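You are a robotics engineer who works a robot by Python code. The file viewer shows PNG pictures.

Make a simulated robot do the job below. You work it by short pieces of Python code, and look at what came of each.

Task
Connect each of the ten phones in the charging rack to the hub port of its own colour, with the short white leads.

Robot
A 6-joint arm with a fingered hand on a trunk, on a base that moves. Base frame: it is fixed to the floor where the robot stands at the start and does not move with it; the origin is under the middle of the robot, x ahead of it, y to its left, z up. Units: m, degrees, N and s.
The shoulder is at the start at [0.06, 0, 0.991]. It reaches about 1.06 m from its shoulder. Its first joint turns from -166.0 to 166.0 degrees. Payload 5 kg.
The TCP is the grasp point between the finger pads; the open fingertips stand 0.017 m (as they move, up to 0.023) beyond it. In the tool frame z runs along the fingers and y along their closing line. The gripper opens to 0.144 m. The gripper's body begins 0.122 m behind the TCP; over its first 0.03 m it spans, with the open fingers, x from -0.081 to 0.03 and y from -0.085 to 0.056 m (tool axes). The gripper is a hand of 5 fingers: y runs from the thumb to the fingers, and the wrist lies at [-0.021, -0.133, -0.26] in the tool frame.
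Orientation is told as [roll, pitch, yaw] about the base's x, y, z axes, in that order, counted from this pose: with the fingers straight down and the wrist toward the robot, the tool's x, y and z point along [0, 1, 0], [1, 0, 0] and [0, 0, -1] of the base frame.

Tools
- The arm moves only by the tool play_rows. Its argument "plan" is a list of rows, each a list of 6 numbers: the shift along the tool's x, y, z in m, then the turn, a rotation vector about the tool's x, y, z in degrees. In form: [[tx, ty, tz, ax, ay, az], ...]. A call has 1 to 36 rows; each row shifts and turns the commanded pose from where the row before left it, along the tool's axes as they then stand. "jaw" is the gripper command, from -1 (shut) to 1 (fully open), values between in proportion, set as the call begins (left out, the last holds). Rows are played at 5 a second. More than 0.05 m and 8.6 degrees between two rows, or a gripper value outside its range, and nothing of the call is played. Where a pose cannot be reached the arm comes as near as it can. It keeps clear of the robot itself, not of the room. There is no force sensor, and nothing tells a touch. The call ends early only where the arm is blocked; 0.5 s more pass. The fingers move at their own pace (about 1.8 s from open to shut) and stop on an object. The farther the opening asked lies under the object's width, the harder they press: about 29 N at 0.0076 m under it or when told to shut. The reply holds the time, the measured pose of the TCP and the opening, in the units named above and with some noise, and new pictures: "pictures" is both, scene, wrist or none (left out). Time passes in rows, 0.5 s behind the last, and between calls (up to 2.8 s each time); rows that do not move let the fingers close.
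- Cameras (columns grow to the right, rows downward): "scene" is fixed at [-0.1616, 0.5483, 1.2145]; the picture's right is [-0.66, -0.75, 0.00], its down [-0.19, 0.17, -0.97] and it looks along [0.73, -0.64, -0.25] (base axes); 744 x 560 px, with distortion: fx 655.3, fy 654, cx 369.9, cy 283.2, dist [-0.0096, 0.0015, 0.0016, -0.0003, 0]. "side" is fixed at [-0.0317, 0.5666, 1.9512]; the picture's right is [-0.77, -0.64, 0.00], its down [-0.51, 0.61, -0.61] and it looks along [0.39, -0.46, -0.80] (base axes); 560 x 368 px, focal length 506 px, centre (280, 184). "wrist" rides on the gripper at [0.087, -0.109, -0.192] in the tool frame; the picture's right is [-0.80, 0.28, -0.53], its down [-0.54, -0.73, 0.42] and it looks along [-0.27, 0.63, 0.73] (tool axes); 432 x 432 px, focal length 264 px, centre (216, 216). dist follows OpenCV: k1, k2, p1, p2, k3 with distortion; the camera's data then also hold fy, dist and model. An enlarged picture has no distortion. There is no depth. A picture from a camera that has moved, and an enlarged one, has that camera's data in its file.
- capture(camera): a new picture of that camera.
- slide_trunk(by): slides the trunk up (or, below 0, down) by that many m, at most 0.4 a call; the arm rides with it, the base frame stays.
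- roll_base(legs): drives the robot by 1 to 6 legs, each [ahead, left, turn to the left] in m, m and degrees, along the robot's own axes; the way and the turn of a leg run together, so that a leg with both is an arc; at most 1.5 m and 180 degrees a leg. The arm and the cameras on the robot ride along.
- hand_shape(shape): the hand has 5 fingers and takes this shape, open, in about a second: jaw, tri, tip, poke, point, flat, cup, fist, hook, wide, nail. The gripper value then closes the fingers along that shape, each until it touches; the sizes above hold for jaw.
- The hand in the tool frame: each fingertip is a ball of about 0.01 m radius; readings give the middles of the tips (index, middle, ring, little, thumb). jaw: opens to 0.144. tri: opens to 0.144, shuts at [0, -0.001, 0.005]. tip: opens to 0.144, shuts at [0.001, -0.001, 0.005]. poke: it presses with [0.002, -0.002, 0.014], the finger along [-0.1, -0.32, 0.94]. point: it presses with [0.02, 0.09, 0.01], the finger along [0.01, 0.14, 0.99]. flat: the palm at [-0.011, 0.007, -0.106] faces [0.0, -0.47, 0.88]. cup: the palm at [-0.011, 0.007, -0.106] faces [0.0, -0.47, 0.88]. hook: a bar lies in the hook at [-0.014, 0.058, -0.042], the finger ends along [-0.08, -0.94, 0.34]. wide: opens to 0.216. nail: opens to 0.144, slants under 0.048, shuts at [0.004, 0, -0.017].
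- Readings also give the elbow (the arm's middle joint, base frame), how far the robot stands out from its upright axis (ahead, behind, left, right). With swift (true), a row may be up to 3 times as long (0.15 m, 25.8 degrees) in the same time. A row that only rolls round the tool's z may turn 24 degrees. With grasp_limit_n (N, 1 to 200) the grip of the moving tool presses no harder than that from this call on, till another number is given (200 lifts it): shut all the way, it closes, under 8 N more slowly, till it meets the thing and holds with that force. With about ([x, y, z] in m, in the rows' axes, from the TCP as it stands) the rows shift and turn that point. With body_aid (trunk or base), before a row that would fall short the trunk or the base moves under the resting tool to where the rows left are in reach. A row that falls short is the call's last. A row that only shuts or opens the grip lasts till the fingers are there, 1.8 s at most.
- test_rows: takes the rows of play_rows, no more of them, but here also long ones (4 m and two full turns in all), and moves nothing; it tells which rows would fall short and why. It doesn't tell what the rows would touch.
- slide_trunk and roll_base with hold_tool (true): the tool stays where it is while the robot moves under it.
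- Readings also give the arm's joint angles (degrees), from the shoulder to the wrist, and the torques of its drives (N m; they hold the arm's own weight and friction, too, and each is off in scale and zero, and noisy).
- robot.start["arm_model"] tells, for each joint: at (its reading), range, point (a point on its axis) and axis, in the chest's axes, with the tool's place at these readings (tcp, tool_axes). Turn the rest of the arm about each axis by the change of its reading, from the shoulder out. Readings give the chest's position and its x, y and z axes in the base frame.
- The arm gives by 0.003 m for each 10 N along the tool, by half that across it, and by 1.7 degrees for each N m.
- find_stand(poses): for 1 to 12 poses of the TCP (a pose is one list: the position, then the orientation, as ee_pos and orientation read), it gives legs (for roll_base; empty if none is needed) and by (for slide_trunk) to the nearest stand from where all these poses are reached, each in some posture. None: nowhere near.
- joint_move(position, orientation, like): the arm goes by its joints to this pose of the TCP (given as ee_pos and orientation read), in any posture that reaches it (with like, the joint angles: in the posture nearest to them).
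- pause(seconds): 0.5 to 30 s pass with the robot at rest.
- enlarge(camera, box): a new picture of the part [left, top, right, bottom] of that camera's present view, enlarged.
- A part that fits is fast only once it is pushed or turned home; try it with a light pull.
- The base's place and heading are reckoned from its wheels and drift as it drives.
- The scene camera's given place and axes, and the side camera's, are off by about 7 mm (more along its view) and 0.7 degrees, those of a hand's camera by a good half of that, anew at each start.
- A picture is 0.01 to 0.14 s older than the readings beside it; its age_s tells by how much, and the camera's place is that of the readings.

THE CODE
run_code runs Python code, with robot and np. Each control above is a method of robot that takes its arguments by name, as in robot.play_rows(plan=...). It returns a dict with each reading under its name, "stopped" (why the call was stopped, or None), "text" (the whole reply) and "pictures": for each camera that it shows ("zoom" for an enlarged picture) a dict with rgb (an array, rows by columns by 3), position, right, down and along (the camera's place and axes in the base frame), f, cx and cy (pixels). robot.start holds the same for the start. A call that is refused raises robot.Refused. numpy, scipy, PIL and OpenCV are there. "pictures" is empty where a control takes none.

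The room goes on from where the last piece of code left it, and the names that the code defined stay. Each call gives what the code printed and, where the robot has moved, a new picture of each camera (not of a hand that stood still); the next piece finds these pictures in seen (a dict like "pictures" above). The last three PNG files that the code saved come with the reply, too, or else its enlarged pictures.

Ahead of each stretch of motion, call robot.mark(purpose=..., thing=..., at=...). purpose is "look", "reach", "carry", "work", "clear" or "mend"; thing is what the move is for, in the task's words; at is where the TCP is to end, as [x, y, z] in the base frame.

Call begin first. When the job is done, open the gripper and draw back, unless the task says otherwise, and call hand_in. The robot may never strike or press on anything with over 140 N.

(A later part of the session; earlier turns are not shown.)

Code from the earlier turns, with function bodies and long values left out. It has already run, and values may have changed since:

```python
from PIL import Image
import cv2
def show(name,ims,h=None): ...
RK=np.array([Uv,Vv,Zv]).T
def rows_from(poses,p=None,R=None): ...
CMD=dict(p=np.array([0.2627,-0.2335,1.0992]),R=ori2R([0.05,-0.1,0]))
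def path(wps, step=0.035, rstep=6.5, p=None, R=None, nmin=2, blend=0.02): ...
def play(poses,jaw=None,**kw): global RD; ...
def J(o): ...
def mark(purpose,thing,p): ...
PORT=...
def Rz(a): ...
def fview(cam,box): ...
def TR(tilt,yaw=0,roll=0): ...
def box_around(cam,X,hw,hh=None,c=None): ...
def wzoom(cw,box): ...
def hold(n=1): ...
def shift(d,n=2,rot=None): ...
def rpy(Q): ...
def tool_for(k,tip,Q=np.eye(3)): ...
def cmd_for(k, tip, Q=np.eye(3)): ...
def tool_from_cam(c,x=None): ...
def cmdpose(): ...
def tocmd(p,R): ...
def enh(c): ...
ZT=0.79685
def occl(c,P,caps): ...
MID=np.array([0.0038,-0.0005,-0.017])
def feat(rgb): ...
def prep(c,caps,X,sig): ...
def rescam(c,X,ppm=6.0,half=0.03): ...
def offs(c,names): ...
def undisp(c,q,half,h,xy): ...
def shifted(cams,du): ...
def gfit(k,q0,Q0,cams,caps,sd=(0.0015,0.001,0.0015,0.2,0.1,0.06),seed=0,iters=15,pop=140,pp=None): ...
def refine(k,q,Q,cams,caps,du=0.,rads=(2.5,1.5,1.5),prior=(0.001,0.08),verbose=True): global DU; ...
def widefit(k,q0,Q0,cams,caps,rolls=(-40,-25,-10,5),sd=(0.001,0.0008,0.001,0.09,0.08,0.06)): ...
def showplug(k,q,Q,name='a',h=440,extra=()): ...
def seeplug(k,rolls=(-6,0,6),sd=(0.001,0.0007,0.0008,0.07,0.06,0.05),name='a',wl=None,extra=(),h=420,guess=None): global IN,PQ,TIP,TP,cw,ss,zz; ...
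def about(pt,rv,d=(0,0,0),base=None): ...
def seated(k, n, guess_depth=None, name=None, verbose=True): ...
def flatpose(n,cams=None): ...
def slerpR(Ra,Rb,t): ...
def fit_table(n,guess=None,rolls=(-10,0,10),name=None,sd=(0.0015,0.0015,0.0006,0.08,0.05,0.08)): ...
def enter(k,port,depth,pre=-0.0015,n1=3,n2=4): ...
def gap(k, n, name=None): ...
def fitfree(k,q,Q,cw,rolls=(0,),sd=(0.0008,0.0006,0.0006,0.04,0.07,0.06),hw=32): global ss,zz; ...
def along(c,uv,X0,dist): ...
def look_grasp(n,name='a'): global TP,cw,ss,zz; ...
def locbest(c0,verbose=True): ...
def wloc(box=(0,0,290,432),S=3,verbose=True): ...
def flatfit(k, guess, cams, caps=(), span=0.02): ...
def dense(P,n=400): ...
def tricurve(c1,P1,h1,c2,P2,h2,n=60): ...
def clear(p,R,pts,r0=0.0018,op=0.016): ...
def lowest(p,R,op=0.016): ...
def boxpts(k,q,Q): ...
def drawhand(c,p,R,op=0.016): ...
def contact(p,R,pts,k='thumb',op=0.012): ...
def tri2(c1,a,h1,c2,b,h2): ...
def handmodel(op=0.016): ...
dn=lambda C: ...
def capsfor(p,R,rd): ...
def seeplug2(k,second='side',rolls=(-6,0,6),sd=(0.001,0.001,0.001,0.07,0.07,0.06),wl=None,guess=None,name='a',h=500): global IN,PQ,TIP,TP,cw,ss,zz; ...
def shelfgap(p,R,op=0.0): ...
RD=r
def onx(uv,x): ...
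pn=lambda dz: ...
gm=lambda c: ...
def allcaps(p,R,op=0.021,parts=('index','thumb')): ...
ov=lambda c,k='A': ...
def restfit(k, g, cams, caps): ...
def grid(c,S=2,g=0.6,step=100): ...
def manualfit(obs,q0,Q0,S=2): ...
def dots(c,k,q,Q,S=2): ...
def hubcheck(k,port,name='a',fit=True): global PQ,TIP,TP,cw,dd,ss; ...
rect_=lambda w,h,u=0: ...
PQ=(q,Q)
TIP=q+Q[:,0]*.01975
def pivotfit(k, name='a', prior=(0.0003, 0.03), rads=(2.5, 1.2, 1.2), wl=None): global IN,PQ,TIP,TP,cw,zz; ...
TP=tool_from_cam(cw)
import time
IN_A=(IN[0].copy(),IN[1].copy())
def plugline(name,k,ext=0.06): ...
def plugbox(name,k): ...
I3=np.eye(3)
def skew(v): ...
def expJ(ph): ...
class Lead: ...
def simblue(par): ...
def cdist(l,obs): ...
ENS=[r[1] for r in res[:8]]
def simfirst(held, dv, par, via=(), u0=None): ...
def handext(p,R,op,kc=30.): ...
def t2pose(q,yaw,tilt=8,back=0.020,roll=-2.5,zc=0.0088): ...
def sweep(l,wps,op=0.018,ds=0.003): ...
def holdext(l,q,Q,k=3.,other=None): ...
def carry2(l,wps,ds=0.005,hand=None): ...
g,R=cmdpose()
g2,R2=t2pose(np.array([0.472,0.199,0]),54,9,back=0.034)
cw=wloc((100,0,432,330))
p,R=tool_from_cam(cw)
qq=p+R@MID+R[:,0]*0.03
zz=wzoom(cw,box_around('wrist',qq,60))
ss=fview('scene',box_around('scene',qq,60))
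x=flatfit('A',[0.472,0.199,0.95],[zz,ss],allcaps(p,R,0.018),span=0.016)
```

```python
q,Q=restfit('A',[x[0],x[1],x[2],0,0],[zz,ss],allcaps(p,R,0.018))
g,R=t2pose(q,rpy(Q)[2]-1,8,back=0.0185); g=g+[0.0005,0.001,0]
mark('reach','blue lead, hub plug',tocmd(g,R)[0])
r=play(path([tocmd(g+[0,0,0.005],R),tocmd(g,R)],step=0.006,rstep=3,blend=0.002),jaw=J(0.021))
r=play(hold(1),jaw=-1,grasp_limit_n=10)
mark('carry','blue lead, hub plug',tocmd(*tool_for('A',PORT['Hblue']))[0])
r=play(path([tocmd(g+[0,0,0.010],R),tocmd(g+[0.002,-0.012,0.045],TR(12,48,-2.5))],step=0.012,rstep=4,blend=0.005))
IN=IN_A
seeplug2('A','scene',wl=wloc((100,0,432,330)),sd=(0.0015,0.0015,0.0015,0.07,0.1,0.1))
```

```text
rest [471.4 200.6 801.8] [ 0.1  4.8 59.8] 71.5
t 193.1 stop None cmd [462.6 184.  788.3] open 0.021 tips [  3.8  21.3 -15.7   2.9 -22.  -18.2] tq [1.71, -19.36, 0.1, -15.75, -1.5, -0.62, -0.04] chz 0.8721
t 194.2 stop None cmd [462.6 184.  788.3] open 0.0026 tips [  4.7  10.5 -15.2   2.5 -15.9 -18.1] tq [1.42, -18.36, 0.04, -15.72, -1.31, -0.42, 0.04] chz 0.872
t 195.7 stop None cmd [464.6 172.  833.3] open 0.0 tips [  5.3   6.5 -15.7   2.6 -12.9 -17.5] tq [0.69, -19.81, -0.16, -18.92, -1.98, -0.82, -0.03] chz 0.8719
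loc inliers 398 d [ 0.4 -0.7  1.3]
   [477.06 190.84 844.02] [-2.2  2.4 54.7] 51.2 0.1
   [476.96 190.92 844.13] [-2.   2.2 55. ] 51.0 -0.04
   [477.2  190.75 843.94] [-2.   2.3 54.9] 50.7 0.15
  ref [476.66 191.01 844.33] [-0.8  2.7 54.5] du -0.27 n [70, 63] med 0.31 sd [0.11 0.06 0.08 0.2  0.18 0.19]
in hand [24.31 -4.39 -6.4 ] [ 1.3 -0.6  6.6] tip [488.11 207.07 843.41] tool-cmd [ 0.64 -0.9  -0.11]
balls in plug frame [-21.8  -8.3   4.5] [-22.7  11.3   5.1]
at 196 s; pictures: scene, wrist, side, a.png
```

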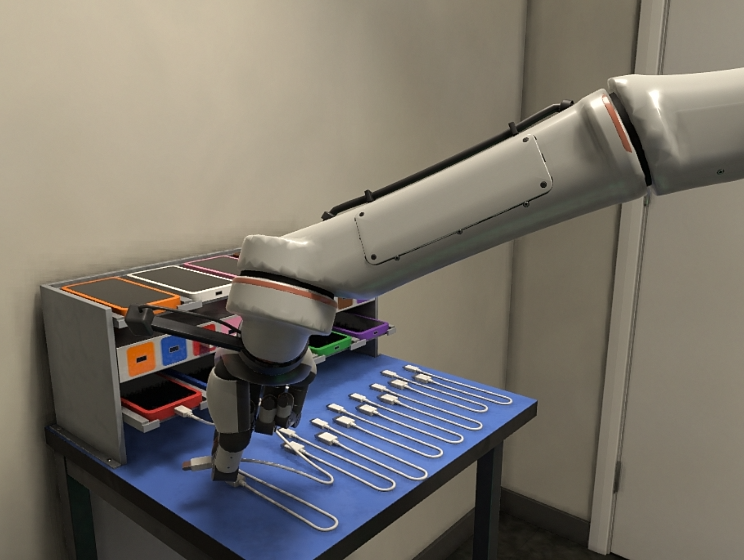

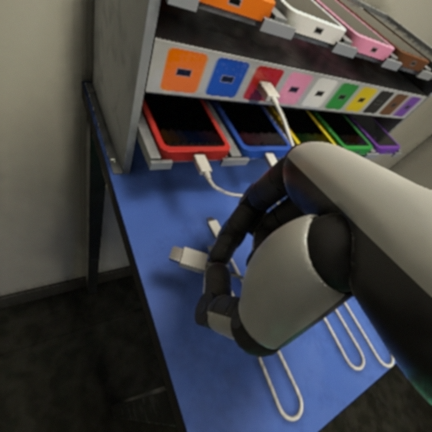

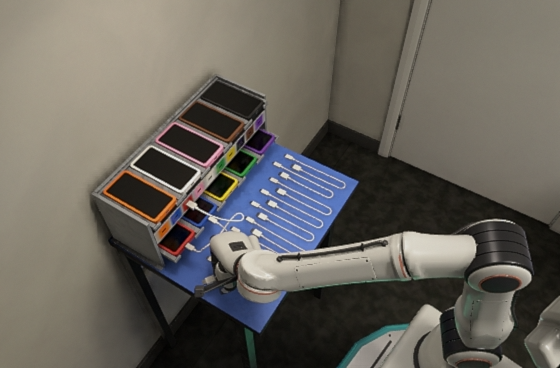

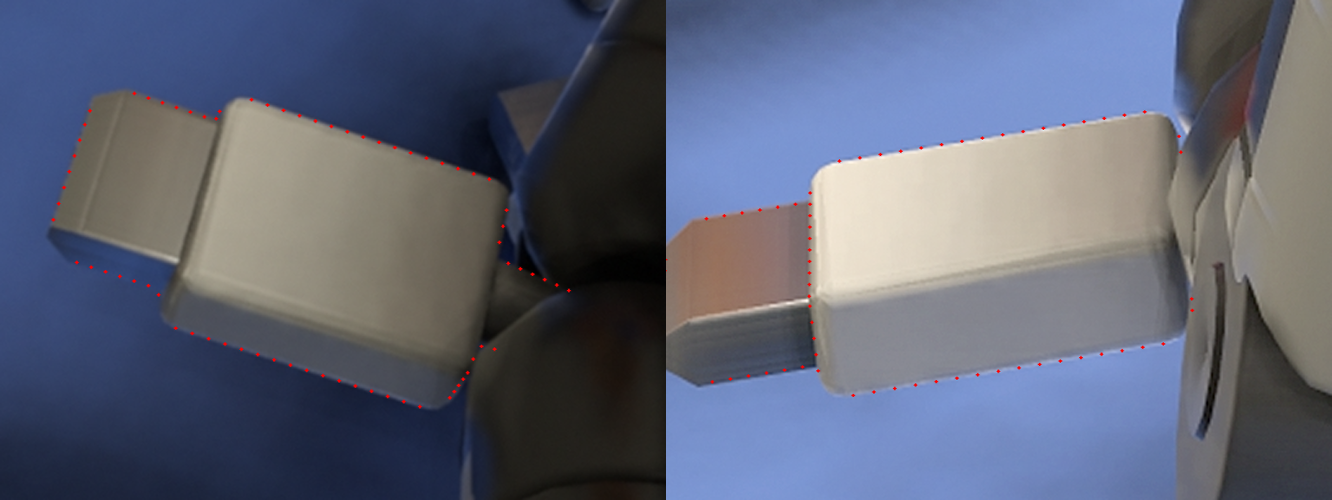

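```python
port=PORT['Hblue']; k='A'
t=cmd_for(k,port+[-0.014,0,0]); t0=cmd_for(k,port+[-0.06,0.012,0.002],Rz(np.radians(12)))
r=play(path([t0,t],step=0.028,rstep=6.5,blend=0.02))
IN0=IN; IN=pivotfit(k); print(np.round((TIP-port)*1e3,2))
```

```text
t 198.0 stop None cmd [559.9 124.4 913.1] open 0.0 tips [  5.3   6.5 -15.7   2.6 -12.9 -17.5] tq [0.58, -31.26, -0.03, -17.06, -2.56, -0.95, 0.06] chz 0.8719
loc inliers 205 d [-0.4  0.5  0.4]
slide -0.08 side 0.15 pivot 0.3 roll 2.3 n 57 med 0.25 n dir [-0.   -0.87  0.48] tip [602.51 125.54 924.06] [ 2.1  0.2 -0.5] tool-cmd [ 0.58 -0.51 -1.11]
[-13.39   0.11  -0.94]
at 198 s; pictures: scene, wrist, side, a.png
```

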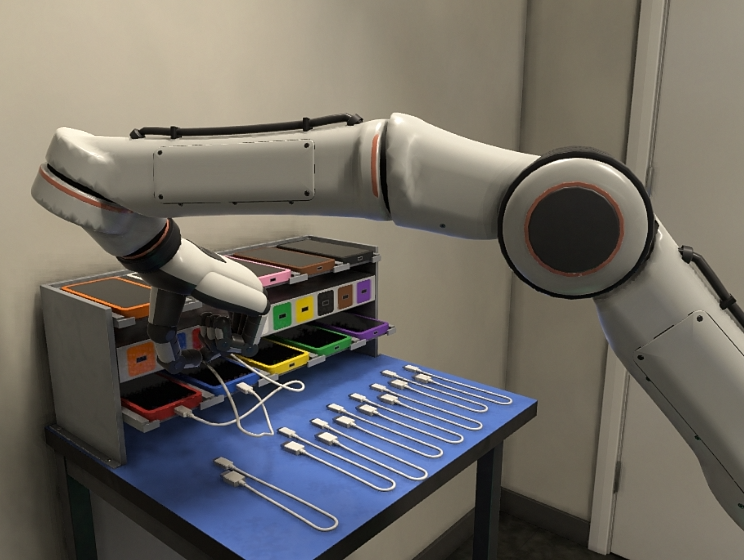

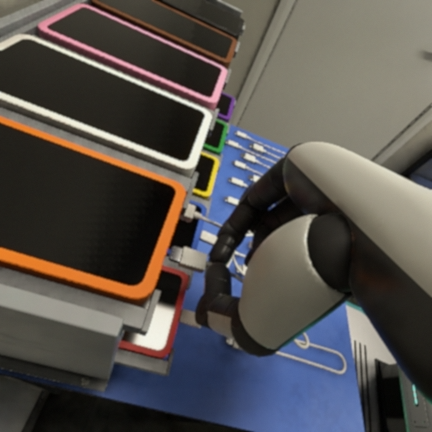

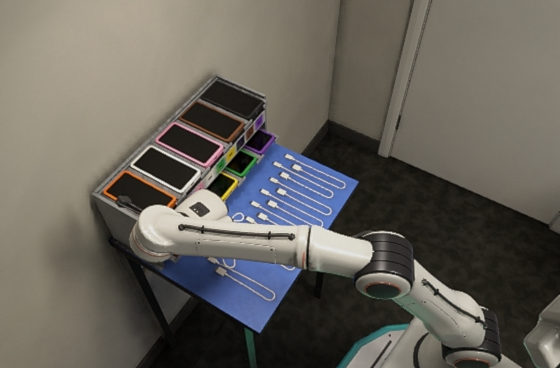

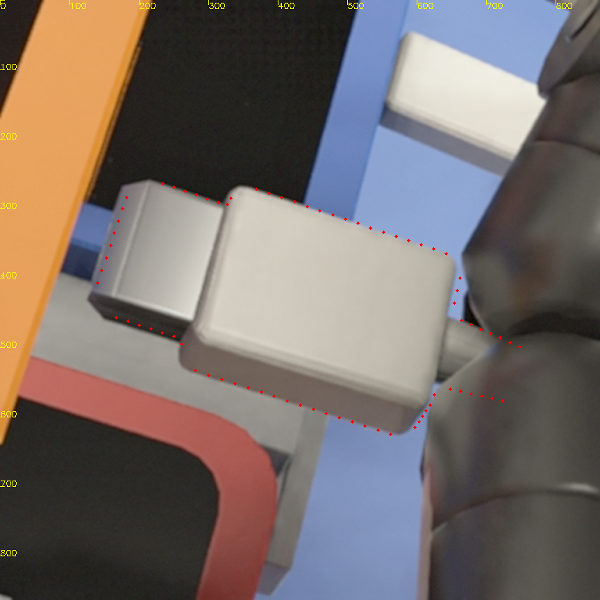

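```python
mark('work','blue lead, hub plug',cmd_for(k,port+[0.0087,0,0])[0])
T0=np.array(RD['joint torques'])
r=play(enter(k,port,0.004,pre=-0.002))
def status(k,port,name='a'):
    global TP,PQ,TIP,cw,zz
    keep=(TP,PQ,TIP); pivotfit(k,name); 
    print('tip-port',np.round((TIP-port)*1e3,2),'F~',round((RD['joint torques'][5]-T0[5])/0.25,1),'dT',np.round(np.array(RD['joint torques'])-T0,2))
status(k,port)
```

```text
t 199.9 stop None cmd [577.4 123.5 913.9] open 0.0 tips [  4.8   6.8 -16.8   0.8 -11.2 -18.4] tq [2.14, -32.08, 0.43, -17.64, -3.22, -2.03, 0.24] chz 0.8719
loc inliers 116 d [-0.5 -1.1  0.7]
slide -0.43 side -0.19 pivot 0.2 roll -2.3 n 22 med 0.18 n dir [-0.   -0.86  0.51] tip [618.97 125.98 926.04] [-2.  -0.5 -0.1] tool-cmd [ 0.09 -0.05 -0.3 ]
tip-port [3.07 0.55 1.04] F~ -4.3 dT [ 1.56 -0.82  0.46 -0.58 -0.66 -1.08  0.18]
at 200 s; pictures: scene, wrist, side, a.png
```

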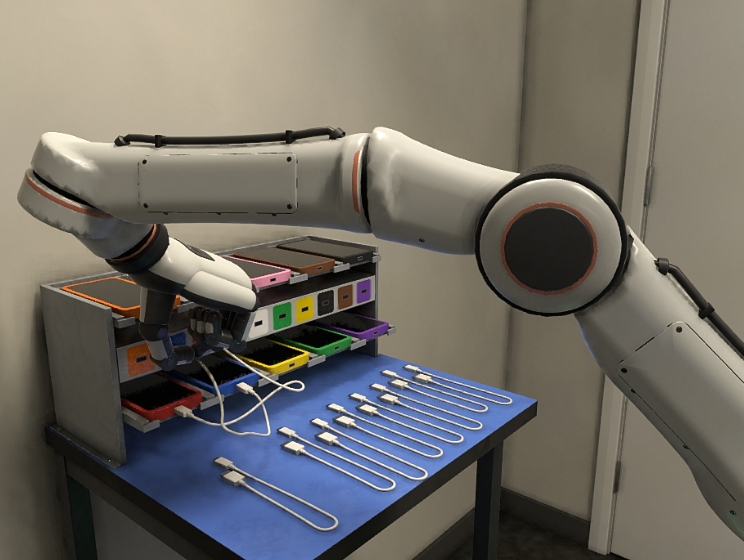

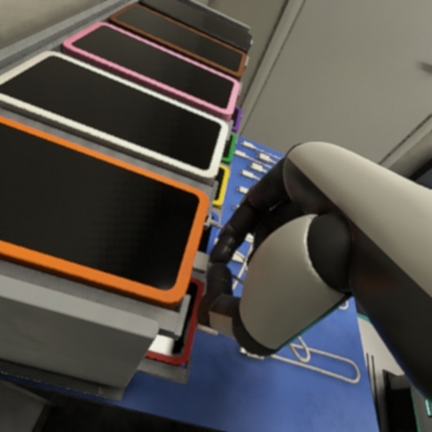

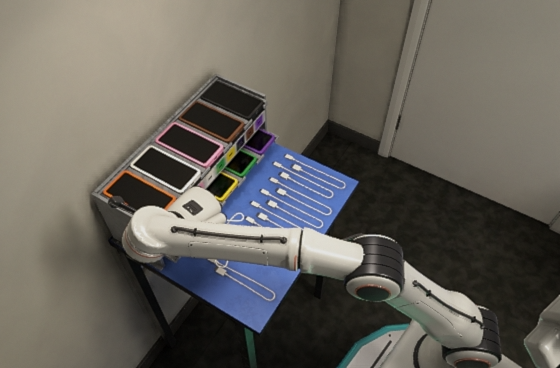

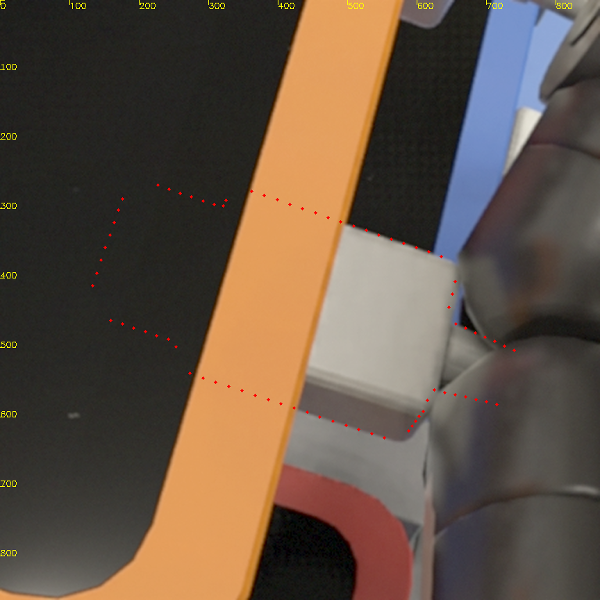

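```python
r=play(shift([0.011,0,0],n=6))
status(k,port)
ss=fview('scene',box_around('scene',port-[0.011,0,0],26)); show('b',[dots(ss,k,port-[0.011,0,0],I3)],600)
```

```text
t 201.5 stop None cmd [588.4 123.5 913.9] open 0.0 tips [  6.3   7.1 -14.6   0.8 -11.2 -18.4] tq [1.37, -31.28, -0.16, -21.15, -4.5, -4.99, 0.72] chz 0.871
loc inliers 99 d [-0.4 -1.5  0.1]
slide 0.02 side -0.13 pivot 2.2 roll -0.0 n 6 med 0.41 n dir [-0.   -0.86  0.51] tip [626.48 125.22 926.99] [ 0.4 -1.5 -2. ] tool-cmd [-3.86  0.49 -0.09]
tip-port [10.58 -0.21  1.99] F~ -16.2 dT [ 0.79 -0.02 -0.13 -4.09 -1.94 -4.04  0.66]
at 202 s; pictures: scene, wrist, side, a.png, b.png
```

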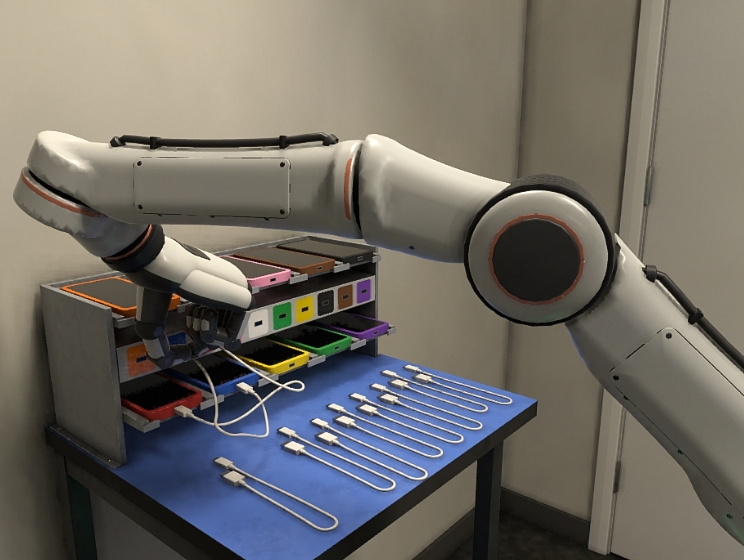

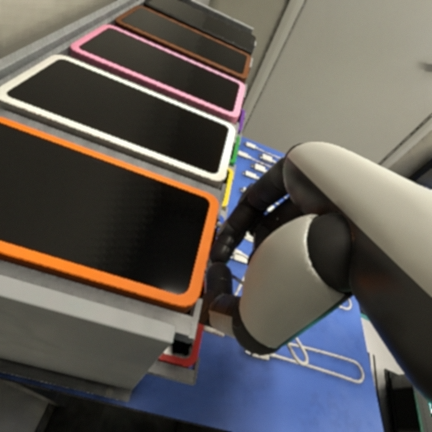

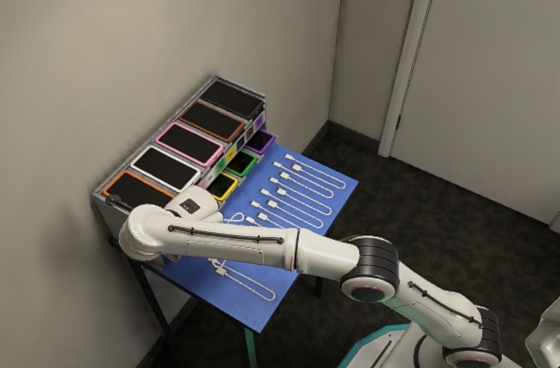

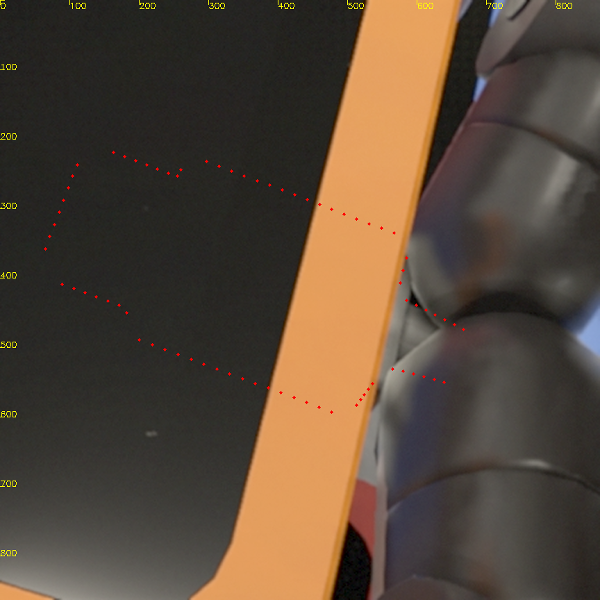

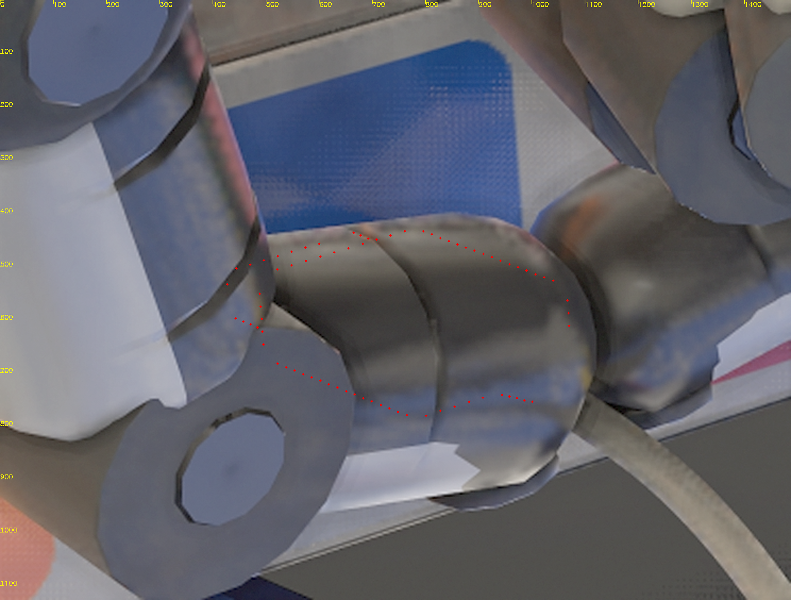

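```python
r=play(shift([-0.0095,0,0],n=3))
status(k,port)
```

```text
t 202.6 stop None cmd [578.9 123.5 913.9] open 0.0 tips [  5.7   4.8 -15.9   3.1 -12.8 -17.3] tq [1.32, -32.36, -0.21, -15.85, -2.49, -0.09, -0.2] chz 0.8705
loc inliers 110 d [ 0.2 -0.   1.1]
slide 0.13 side -0.13 pivot 0.9 roll 0.1 n 8 med 0.1 n dir [-0.   -0.86  0.52] tip [623.87 125.32 926.72] [ 0.3 -0.9 -0.6] tool-cmd [ 2.93 -0.32  0.08]
tip-port [ 7.97 -0.11  1.72] F~ 3.4 dT [ 0.74 -1.1  -0.18  1.21  0.07  0.86 -0.26]
at 203 s; pictures: scene, wrist, side, a.png
```

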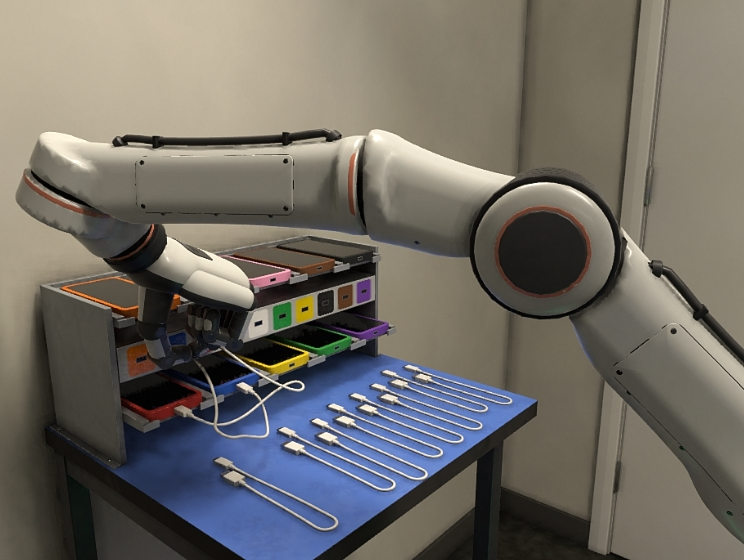

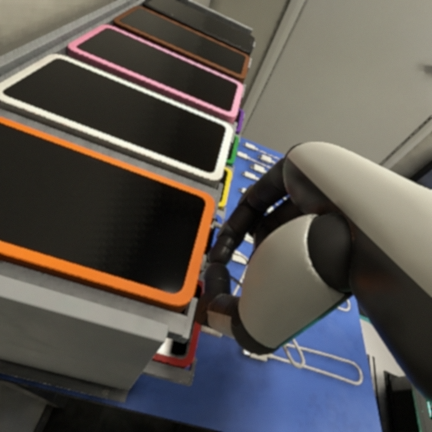

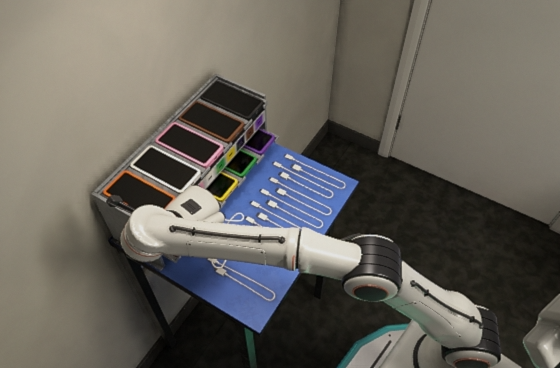

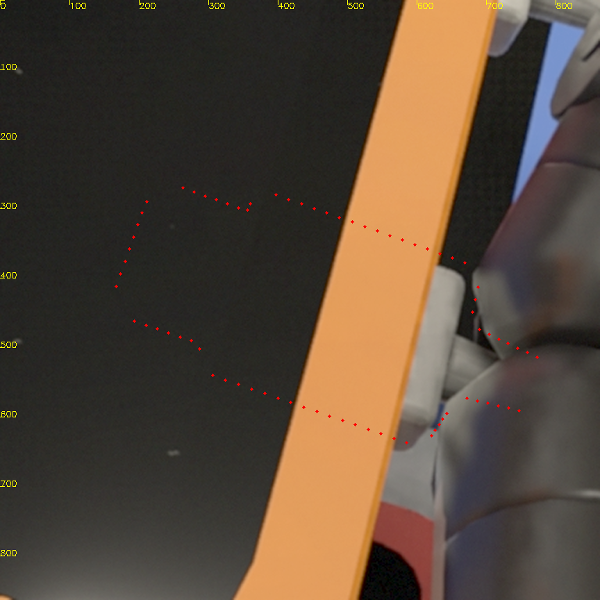

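```python
def plotleads(name,ls,W_=1500,extra=()):
    im=np.full((760,W_,3),255,np.uint8); S=1300
    top=lambda P:np.c_[(0.30-P[:,1])*S+10,(0.66-P[:,0])*S+10].astype(np.int32)
    side=lambda P:np.c_[(P[:,0]-0.25)*S+880,(1.2-P[:,2])*S+10].astype(np.int32)
    cv2.polylines(im,[top(np.array([[.317,.2235,0],[.317,-.297,0],[.66,-.297,0],[.66,.2235,0]]))],True,(0,0,255),1)
    for u in (0.568,0.6159,0.5,0.45,0.4): cv2.polylines(im,[top(np.array([[u,.2,0],[u,-.27,0]]))],False,(170,170,170),1)
    cv2.polylines(im,[side(np.array([[.317,0,ZT],[.66,0,ZT]]))],False,(0,0,255),1)
    for u,z in ((.568,.86),(.616,.925),(.602,.98)): cv2.polylines(im,[side(np.array([[u,0,z],[.66,0,z]]))],False,(120,120,120),6)
    cols=[(220,0,0),(0,150,0),(0,0,220),(200,130,0),(150,0,150),(0,150,150),(0,0,0),(120,120,0)]
    for i,l in enumerate(ls):
        for f in (top,side):
            cv2.polylines(im,[f(np.r_[[l.q],l.xs])],False,cols[i%8],2); P=l.X[-12:]
            cv2.polylines(im,[f(P[[1,3,7,11,9,5]])],True,cols[i%8],1); cv2.polylines(im,[f(P[[0,2,6,10,8,4]])],True,cols[i%8],1)
    for P in extra:
        for f in (top,side): cv2.polylines(im,[f(P)],False,(150,150,150),2)
    Image.fromarray(im).save(name+'.png')
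ls=[]
for i in range(8):
    l=Lead('A',[0.4825,0.0,ZT+.004],0,ENS[i]); l.go([([0.485,0,0.822],0),([0.42,0,1.13],0)],ds=0.008); ls.append(l); print(l.info())
plotleads('a',ls)
```

```text
([388, 18, 833], [12.1, 77.0, 53.3], 'apex', [353, -7, 1014])
([391, 16, 827], [43.1, 81.0, 62.8], 'apex', [365, -12, 1011])
([381, -12, 860], [40.9, 78.9, -7.7], 'apex', [319, 1, 1027])
([377, -15, 904], [28.1, 71.0, 0.7], 'apex', [292, 0, 1067])
([392, -15, 826], [96.7, 82.5, -35.2], 'apex', [362, 17, 1001])
([364, -8, 907], [37.2, 78.1, 3.0], 'apex', [287, 0, 1075])
([403, 5, 820], [23.7, 86.3, 36.0], 'apex', [377, -5, 1007])
([402, 4, 818], [28.1, 87.4, 38.1], 'apex', [381, -3, 1006])
at 203 s; pictures: a.png
```

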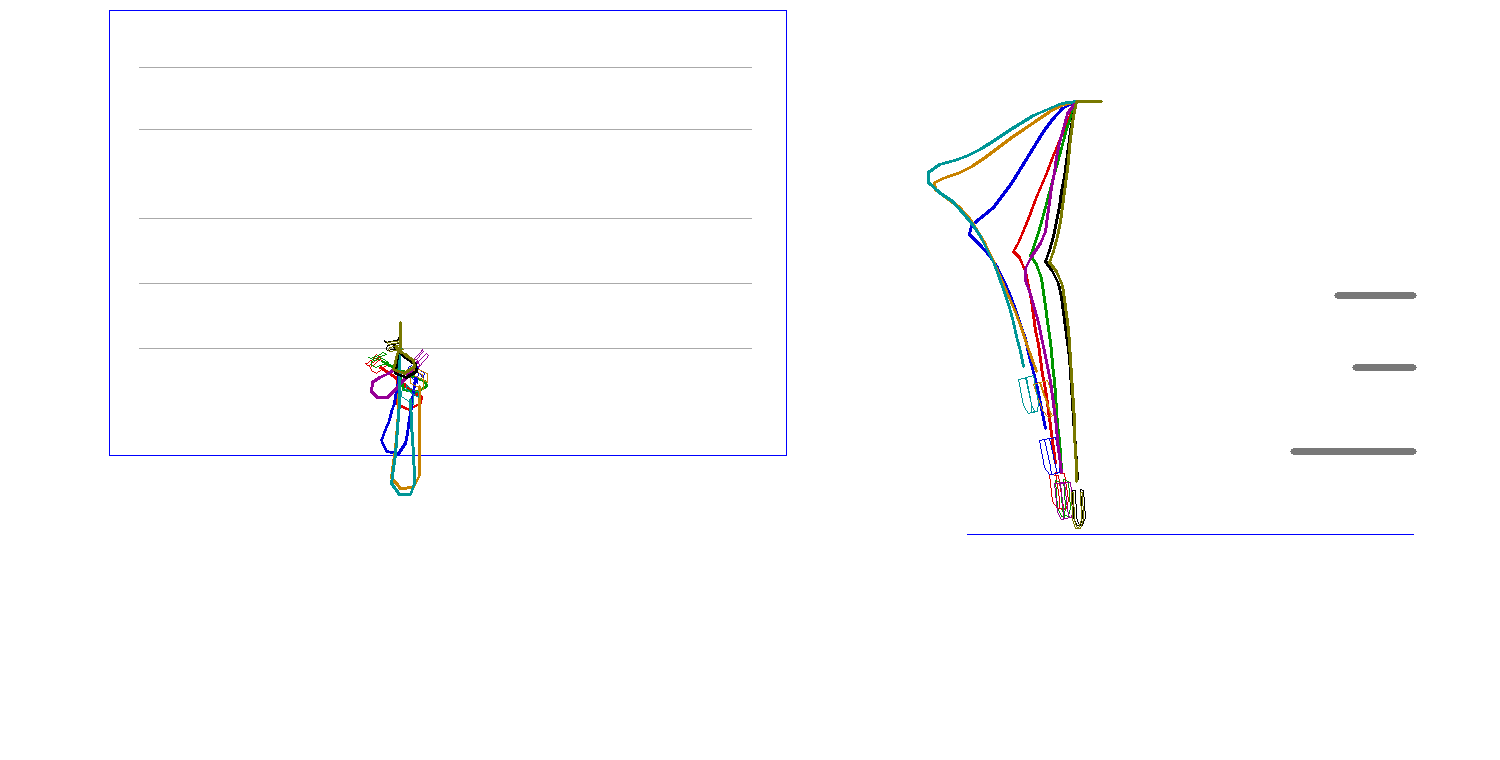

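```python
import os; print(os.cpu_count())
def show3(held,dv,via,idx=(0,2,5,6),u0=None):
    ls=[simfirst(held,dv,ENS[i],via,u0) for i in idx]; print(held,dv,[(np.round(np.array(v[0])*1e3).astype(int).tolist(),v[1]) for v in via]); print('     ',' | '.join('%s %s'%l.info()[:2] for l in ls)); return ls
t=time.time()
a=show3('A',-0.12,[([0.36,0.0,0.84],0)])
b=show3('A',-0.12,[([0.38,0.08,0.84],0)])
c=show3('A',0.12,[([0.36,0.0,0.84],0)])
d_=show3('A',0.12,[([0.38,-0.08,0.84],0)])
e=show3('A',0.0,[([0.36,-0.17,0.84],0)])
f=show3('A',0.0,[([0.36,0.17,0.84],0)])
plotleads('a',a+c); plotleads('b',b+d_); plotleads('c',e+f); print(time.time()-t)
```

```text
2
A -0.12 [([360, 0, 840], 0)]
      [549, -109, 804] [9.0, 18.9, -69.1] | [492, -147, 803] [52.9, 3.7, -100.3] | [458, -116, 804] [1.0, 24.3, -111.5] | [487, -154, 802] [84.4, -1.2, -109.2]
A -0.12 [([380, 80, 840], 0)]
      [478, -126, 804] [47.0, 6.0, -104.6] | [476, -122, 803] [55.5, 1.9, -106.5] | [468, -98, 805] [-1.1, 28.5, -108.0] | [494, -149, 802] [81.1, -2.2, -98.9]
A 0.12 [([360, 0, 840], 0)]
      [584, 45, 807] [29.6, 34.4, 43.5] | [479, 103, 803] [0.6, 18.0, 115.5] | [492, 84, 807] [66.8, 26.6, 106.9] | [489, 120, 800] [-3.4, 4.3, 116.1]
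A 0.12 [([380, -80, 840], 0)]
      [592, 65, 806] [10.6, 31.2, 44.8] | [477, 83, 804] [-5.9, 19.6, 120.2] | [499, 67, 808] [65.2, 31.7, 106.6] | [492, 121, 802] [-71.5, 1.5, 116.5]
A 0.0 [([360, -170, 840], 0)]
      [578, -75, 806] [-8.5, 31.7, -43.0] | [541, 23, 810] [13.2, 52.4, 71.5] | [578, -60, 807] [5.3, 38.0, -36.1] | [622, 100, 803] [-37.7, 9.5, 49.8]
A 0.0 [([360, 170, 840], 0)]
      [639, -82, 805] [48.9, 14.0, -21.9] | [506, -46, 803] [57.4, 6.7, -88.5] | [585, -38, 808] [8.1, 42.3, -18.3] | [520, -95, 802] [83.1, -2.4, -96.0]
21.234214067459106
at 203 s; pictures: a.png, b.png, c.png
```

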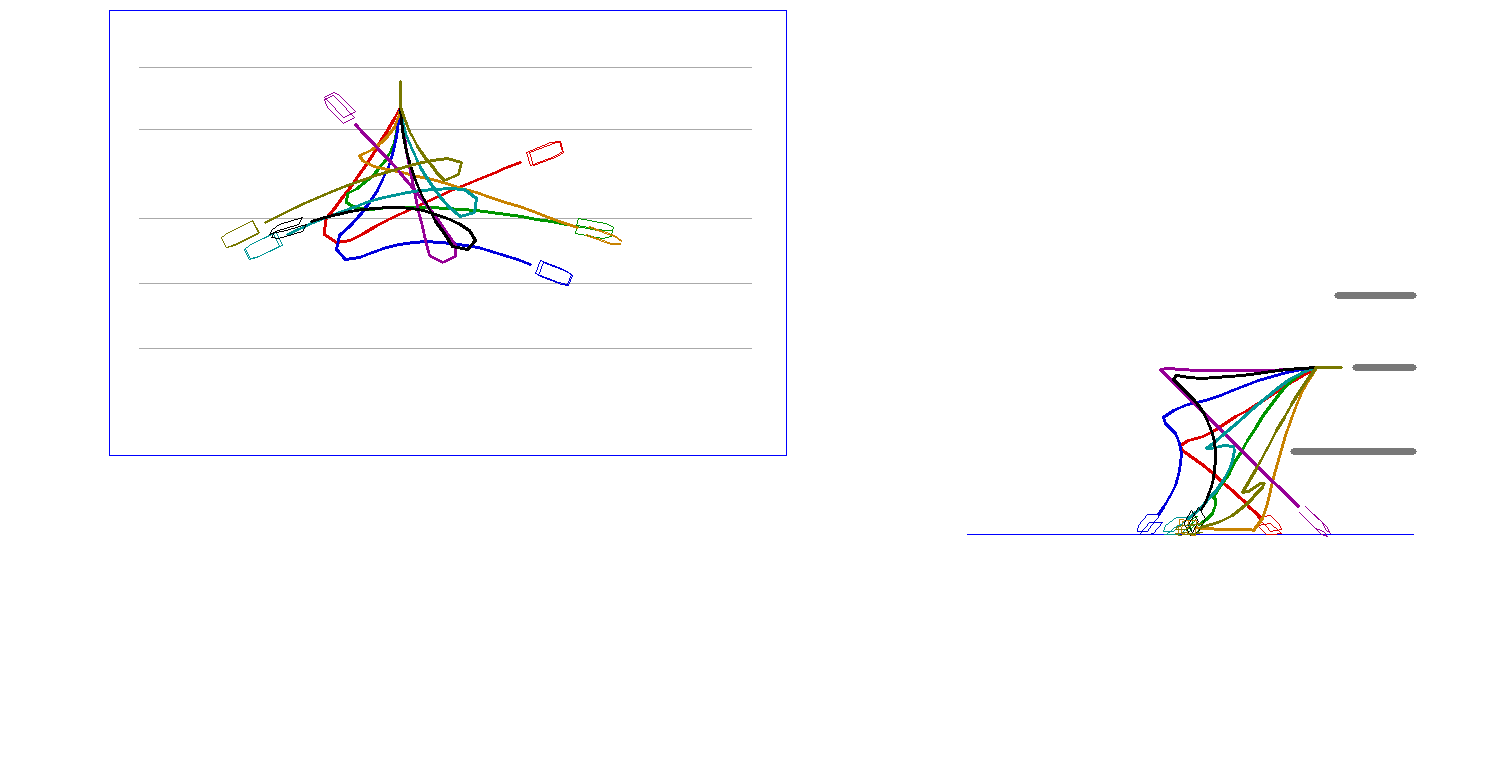

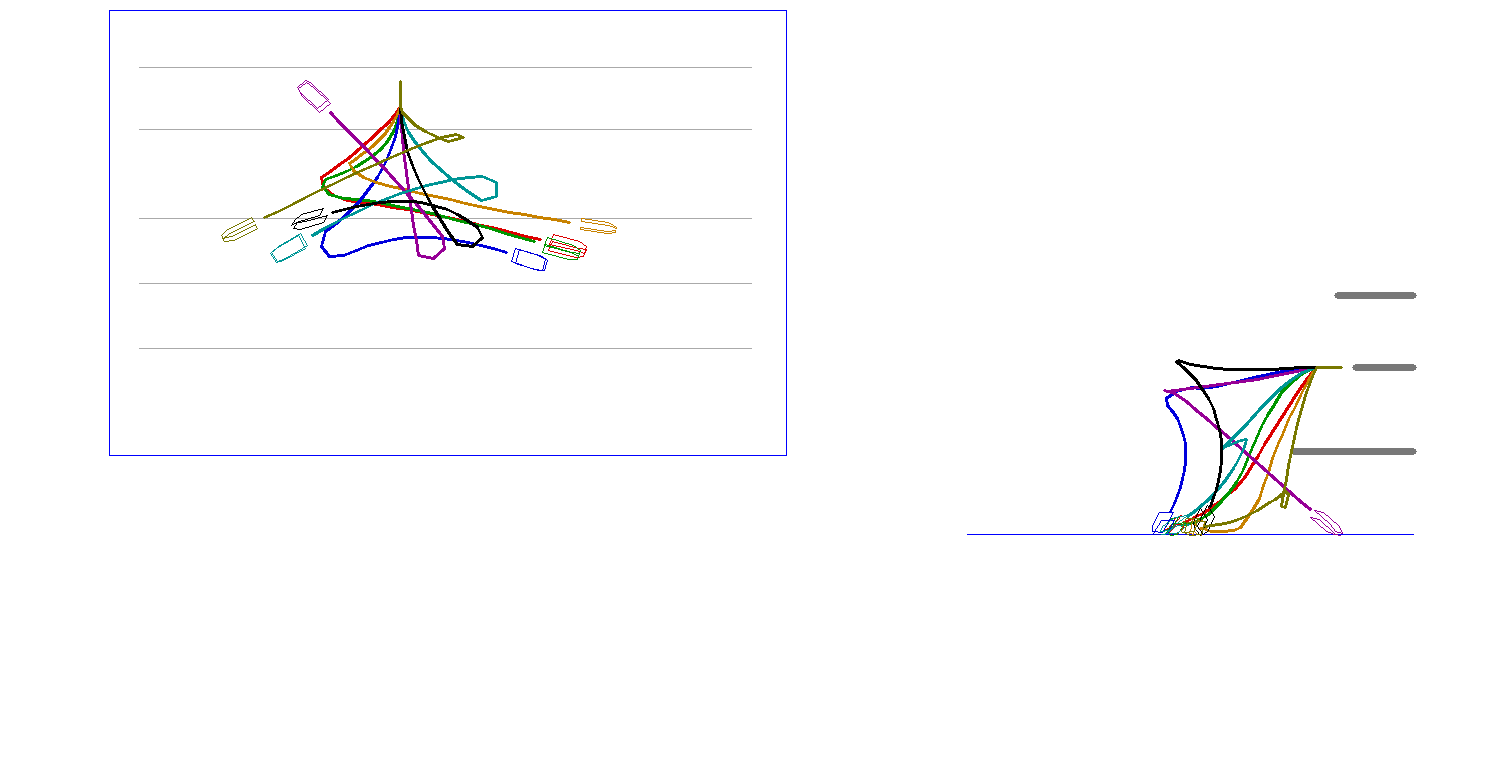

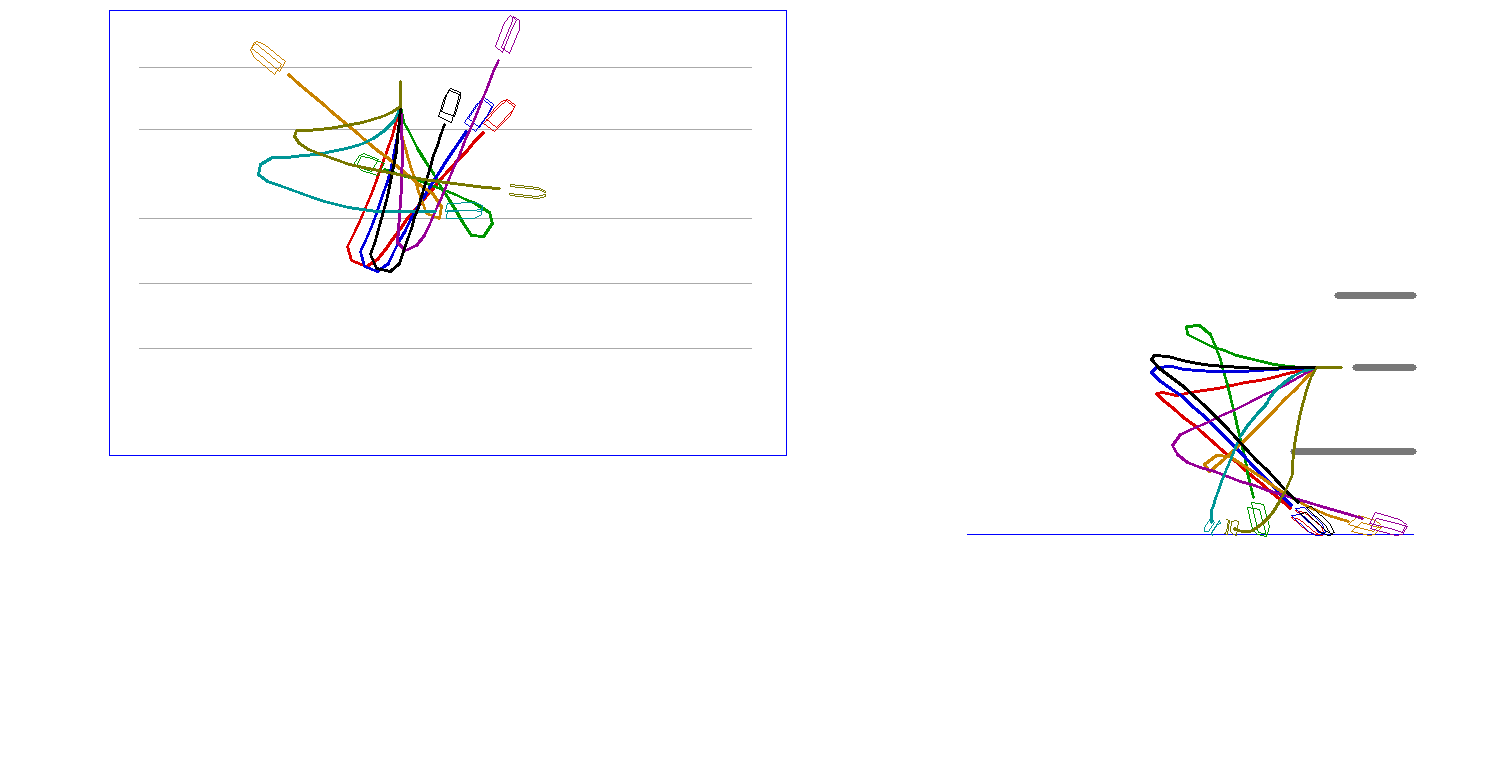

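```python
def reach(wps):
    r=robot.test_rows(plan=rows_from([tocmd(*w) for w in wps])); t=r['text']
    return 'ok' if t.startswith('every') or 'every row is in reach' in t else t[:230].replace('\n',' ')
for P in [(0.40,0.12),(0.42,0.0),(0.42,-0.2)]:
    for yaw in (-130,-110,-95,-80,135,150,165,180):
        print(P,yaw,reach([(np.array([P[0],P[1],0.9]),TR(8,yaw/2,-2.5)),(np.array([P[0],P[1],0.79]),TR(8,yaw,-2.5))]))
for v in (0.1526,-0.036,-0.224):
    print(v,[(rl,reach([(np.array([0.575,v,0.975]),TR(15,0,rl))])[:40]) for rl in (-90,-60,-40,40,60,90)])
print(robot.start['arm_model'])
```

```text
(0.4, 0.12) -130 would fall short: row 1, 2 (row 1: joint 5 at its end (1 is at the shoulder); short by 0.075 m and 25.0 degrees; another posture of the arm reaches the last pose; with body_aid the robot looks for a place from which the rows are i
(0.4, 0.12) -110 would fall short: row 1, 2 (row 1: joint 5 at its end (1 is at the shoulder); short by 0.029 m and 9.0 degrees; another posture of the arm reaches the last pose; with body_aid the robot looks for a place from which the rows are in
(0.4, 0.12) -95 ok
(0.4, 0.12) -80 ok
(0.4, 0.12) 135 ok
(0.4, 0.12) 150 ok
(0.4, 0.12) 165 ok
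(0.4, 0.12) 180 ok
(0.42, 0.0) -130 would fall short: row 1, 2 (row 1: joint 5 at its end (1 is at the shoulder); short by 0.027 m and 9.0 degrees; another posture of the arm reaches the last pose; with body_aid the robot looks for a place from which the rows are in
(0.42, 0.0) -110 ok
(0.42, 0.0) -95 ok
(0.42, 0.0) -80 ok
(0.42, 0.0) 135 ok
(0.42, 0.0) 150 ok
(0.42, 0.0) 165 ok
(0.42, 0.0) 180 ok
(0.42, -0.2) -130 would fall short: row 2 (row 2: joint 5 at its end (1 is at the shoulder); short by 0.081 m and 49.0 degrees; the last pose is in reach with the trunk moved by 0.15 m; with body_aid the robot looks for a place from which the rows 
(0.42, -0.2) -110 would fall short: row 2 (row 2: joint 5 at its end (1 is at the shoulder); short by 0.022 m and 12.0 degrees; the last pose is in reach with the trunk moved by 0.05 m; with body_aid the robot looks for a place from which the rows 
(0.42, -0.2) -95 ok
(0.42, -0.2) -80 ok
(0.42, -0.2) 135 ok
(0.42, -0.2) 150 ok
(0.42, -0.2) 165 ok
(0.42, -0.2) 180 ok
0.1526 [(-90, 'would fall short: row 1 (row 1: joint 4 '), (-60, 'ok'), (-40, 'ok'), (40, 'ok'), (60, 'ok'), (90, 'ok')]
-0.036 [(-90, 'would fall short: row 1 (row 1: joint 4 '), (-60, 'ok'), (-40, 'ok'), (40, 'ok'), (60, 'ok'), (90, 'ok')]
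-0.224 [(-90, 'would fall short: row 1 (row 1: joint 4 '), (-60, 'ok'), (-40, 'ok'), (40, 'ok'), (60, 'would fall short: row 1 (row 1: the arm '), (90, 'would fall short: row 1 (row 1: the arm ')]
{'at': [48.01, -13.88, 0.0, 90.28, -0.84, 93.57, -75.57], 'range': [[-164.0, 164.0], [-84.0, 118.0], [0.0, 0.0], [2.0, 147.0], [-164.0, 164.0], [-164.0, 164.0], [-172.0, 172.0]], 'point': [[0.0598, 0.0001, -0.1714], [0.0598, 0.0001, 0.0003], [0.0428, 0.019, 0.1033], [0.0284, 0.0349, 0.353], [0.1076, -0.053, 0.422], [0.289, -0.2546, 0.4877], [0.3311, -0.2546, 0.4318]], 'axis': [[0.0002, -0.0001, -1.0], [0.7433, 0.669, 0.0001], [0.0, 0.0, 0.0], [0.7433, 0.669, 0.0001], [0.6502, -0.7224, 0.2354], [0.9708, 0.2157, 0.1055], [0.602, -0.0001, -0.7985]], 'slides': [False, False, False, False, False, False, False], 'tcp': [0.4223, -0.2333, 0.2275], 'tool_axes': [[0.0001, 1.0, -0.0001], [1.0, -0.0001, 0.0002], [0.0002, -0.0001, -1.0]]}
at 203 s; pictures: scene, wrist, side
```

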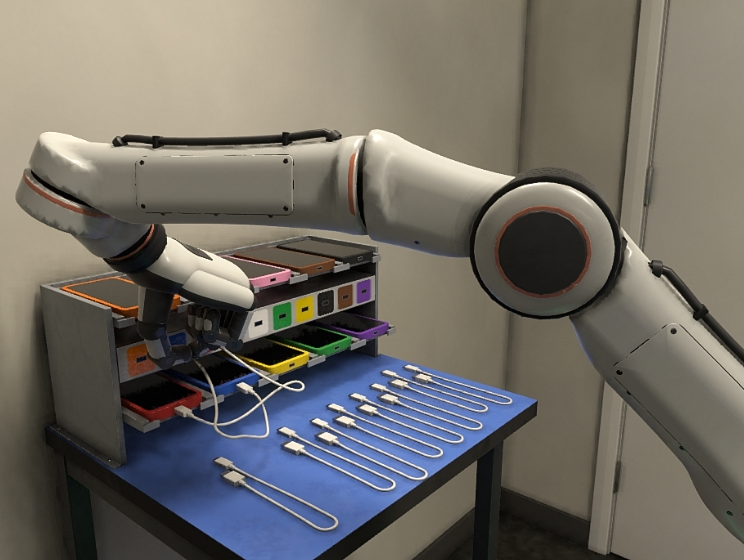

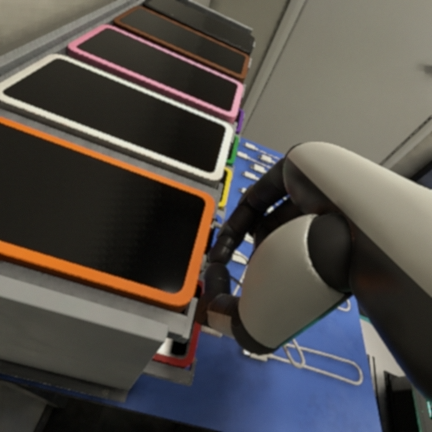

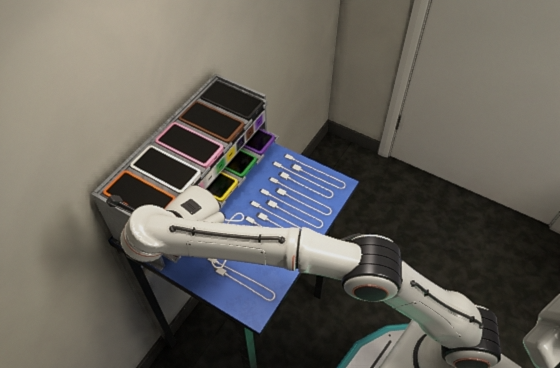

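```python
hov=tocmd(np.array([0.44,0.147,0.885]),TR(8,0,-2.5))
mark('clear','blue lead',hov[0])
w1=(CMD['p']+RK@np.array([-0.004,0,0.024]),CMD['R']); w2=(CMD['p']+RK@np.array([-0.07,0.012,0.03]),slerpR(CMD['R'],hov[1],0.5))
r=play(hold(2)+path([w1,w2,hov],step=0.028),jaw=J(0.014))
s=fview('scene',[100,290,400,515]); cw=wloc(); zw=wzoom(cw,[40,100,270,330])
show('a',[s],900); show('b',[zw],900)
z1=wzoom(cw,box_around('wrist',PORT['Hblue']-[0.011,0,0],30)); z2=fview('scene',box_around('scene',PORT['Hblue']-[0.011,0,0],26))
show('c',[dots(z1,'A',PORT['Hblue']-[0.011,0,0],I3),dots(z2,'A',PORT['Hblue']-[0.011,0,0],I3)],500)
```

```text
t 205.5 stop None cmd [440. 147. 885.] open 0.0138 tips [  3.8  18.3 -15.4   3.2 -17.9 -18.7] tq [1.04, -24.71, 0.17, -17.18, -2.41, -0.44, 0.05] chz 0.8715
loc inliers 273 d [-0.8 -1.6  1.3]
at 205 s; pictures: scene, wrist, side, a.png, b.png, c.png
```

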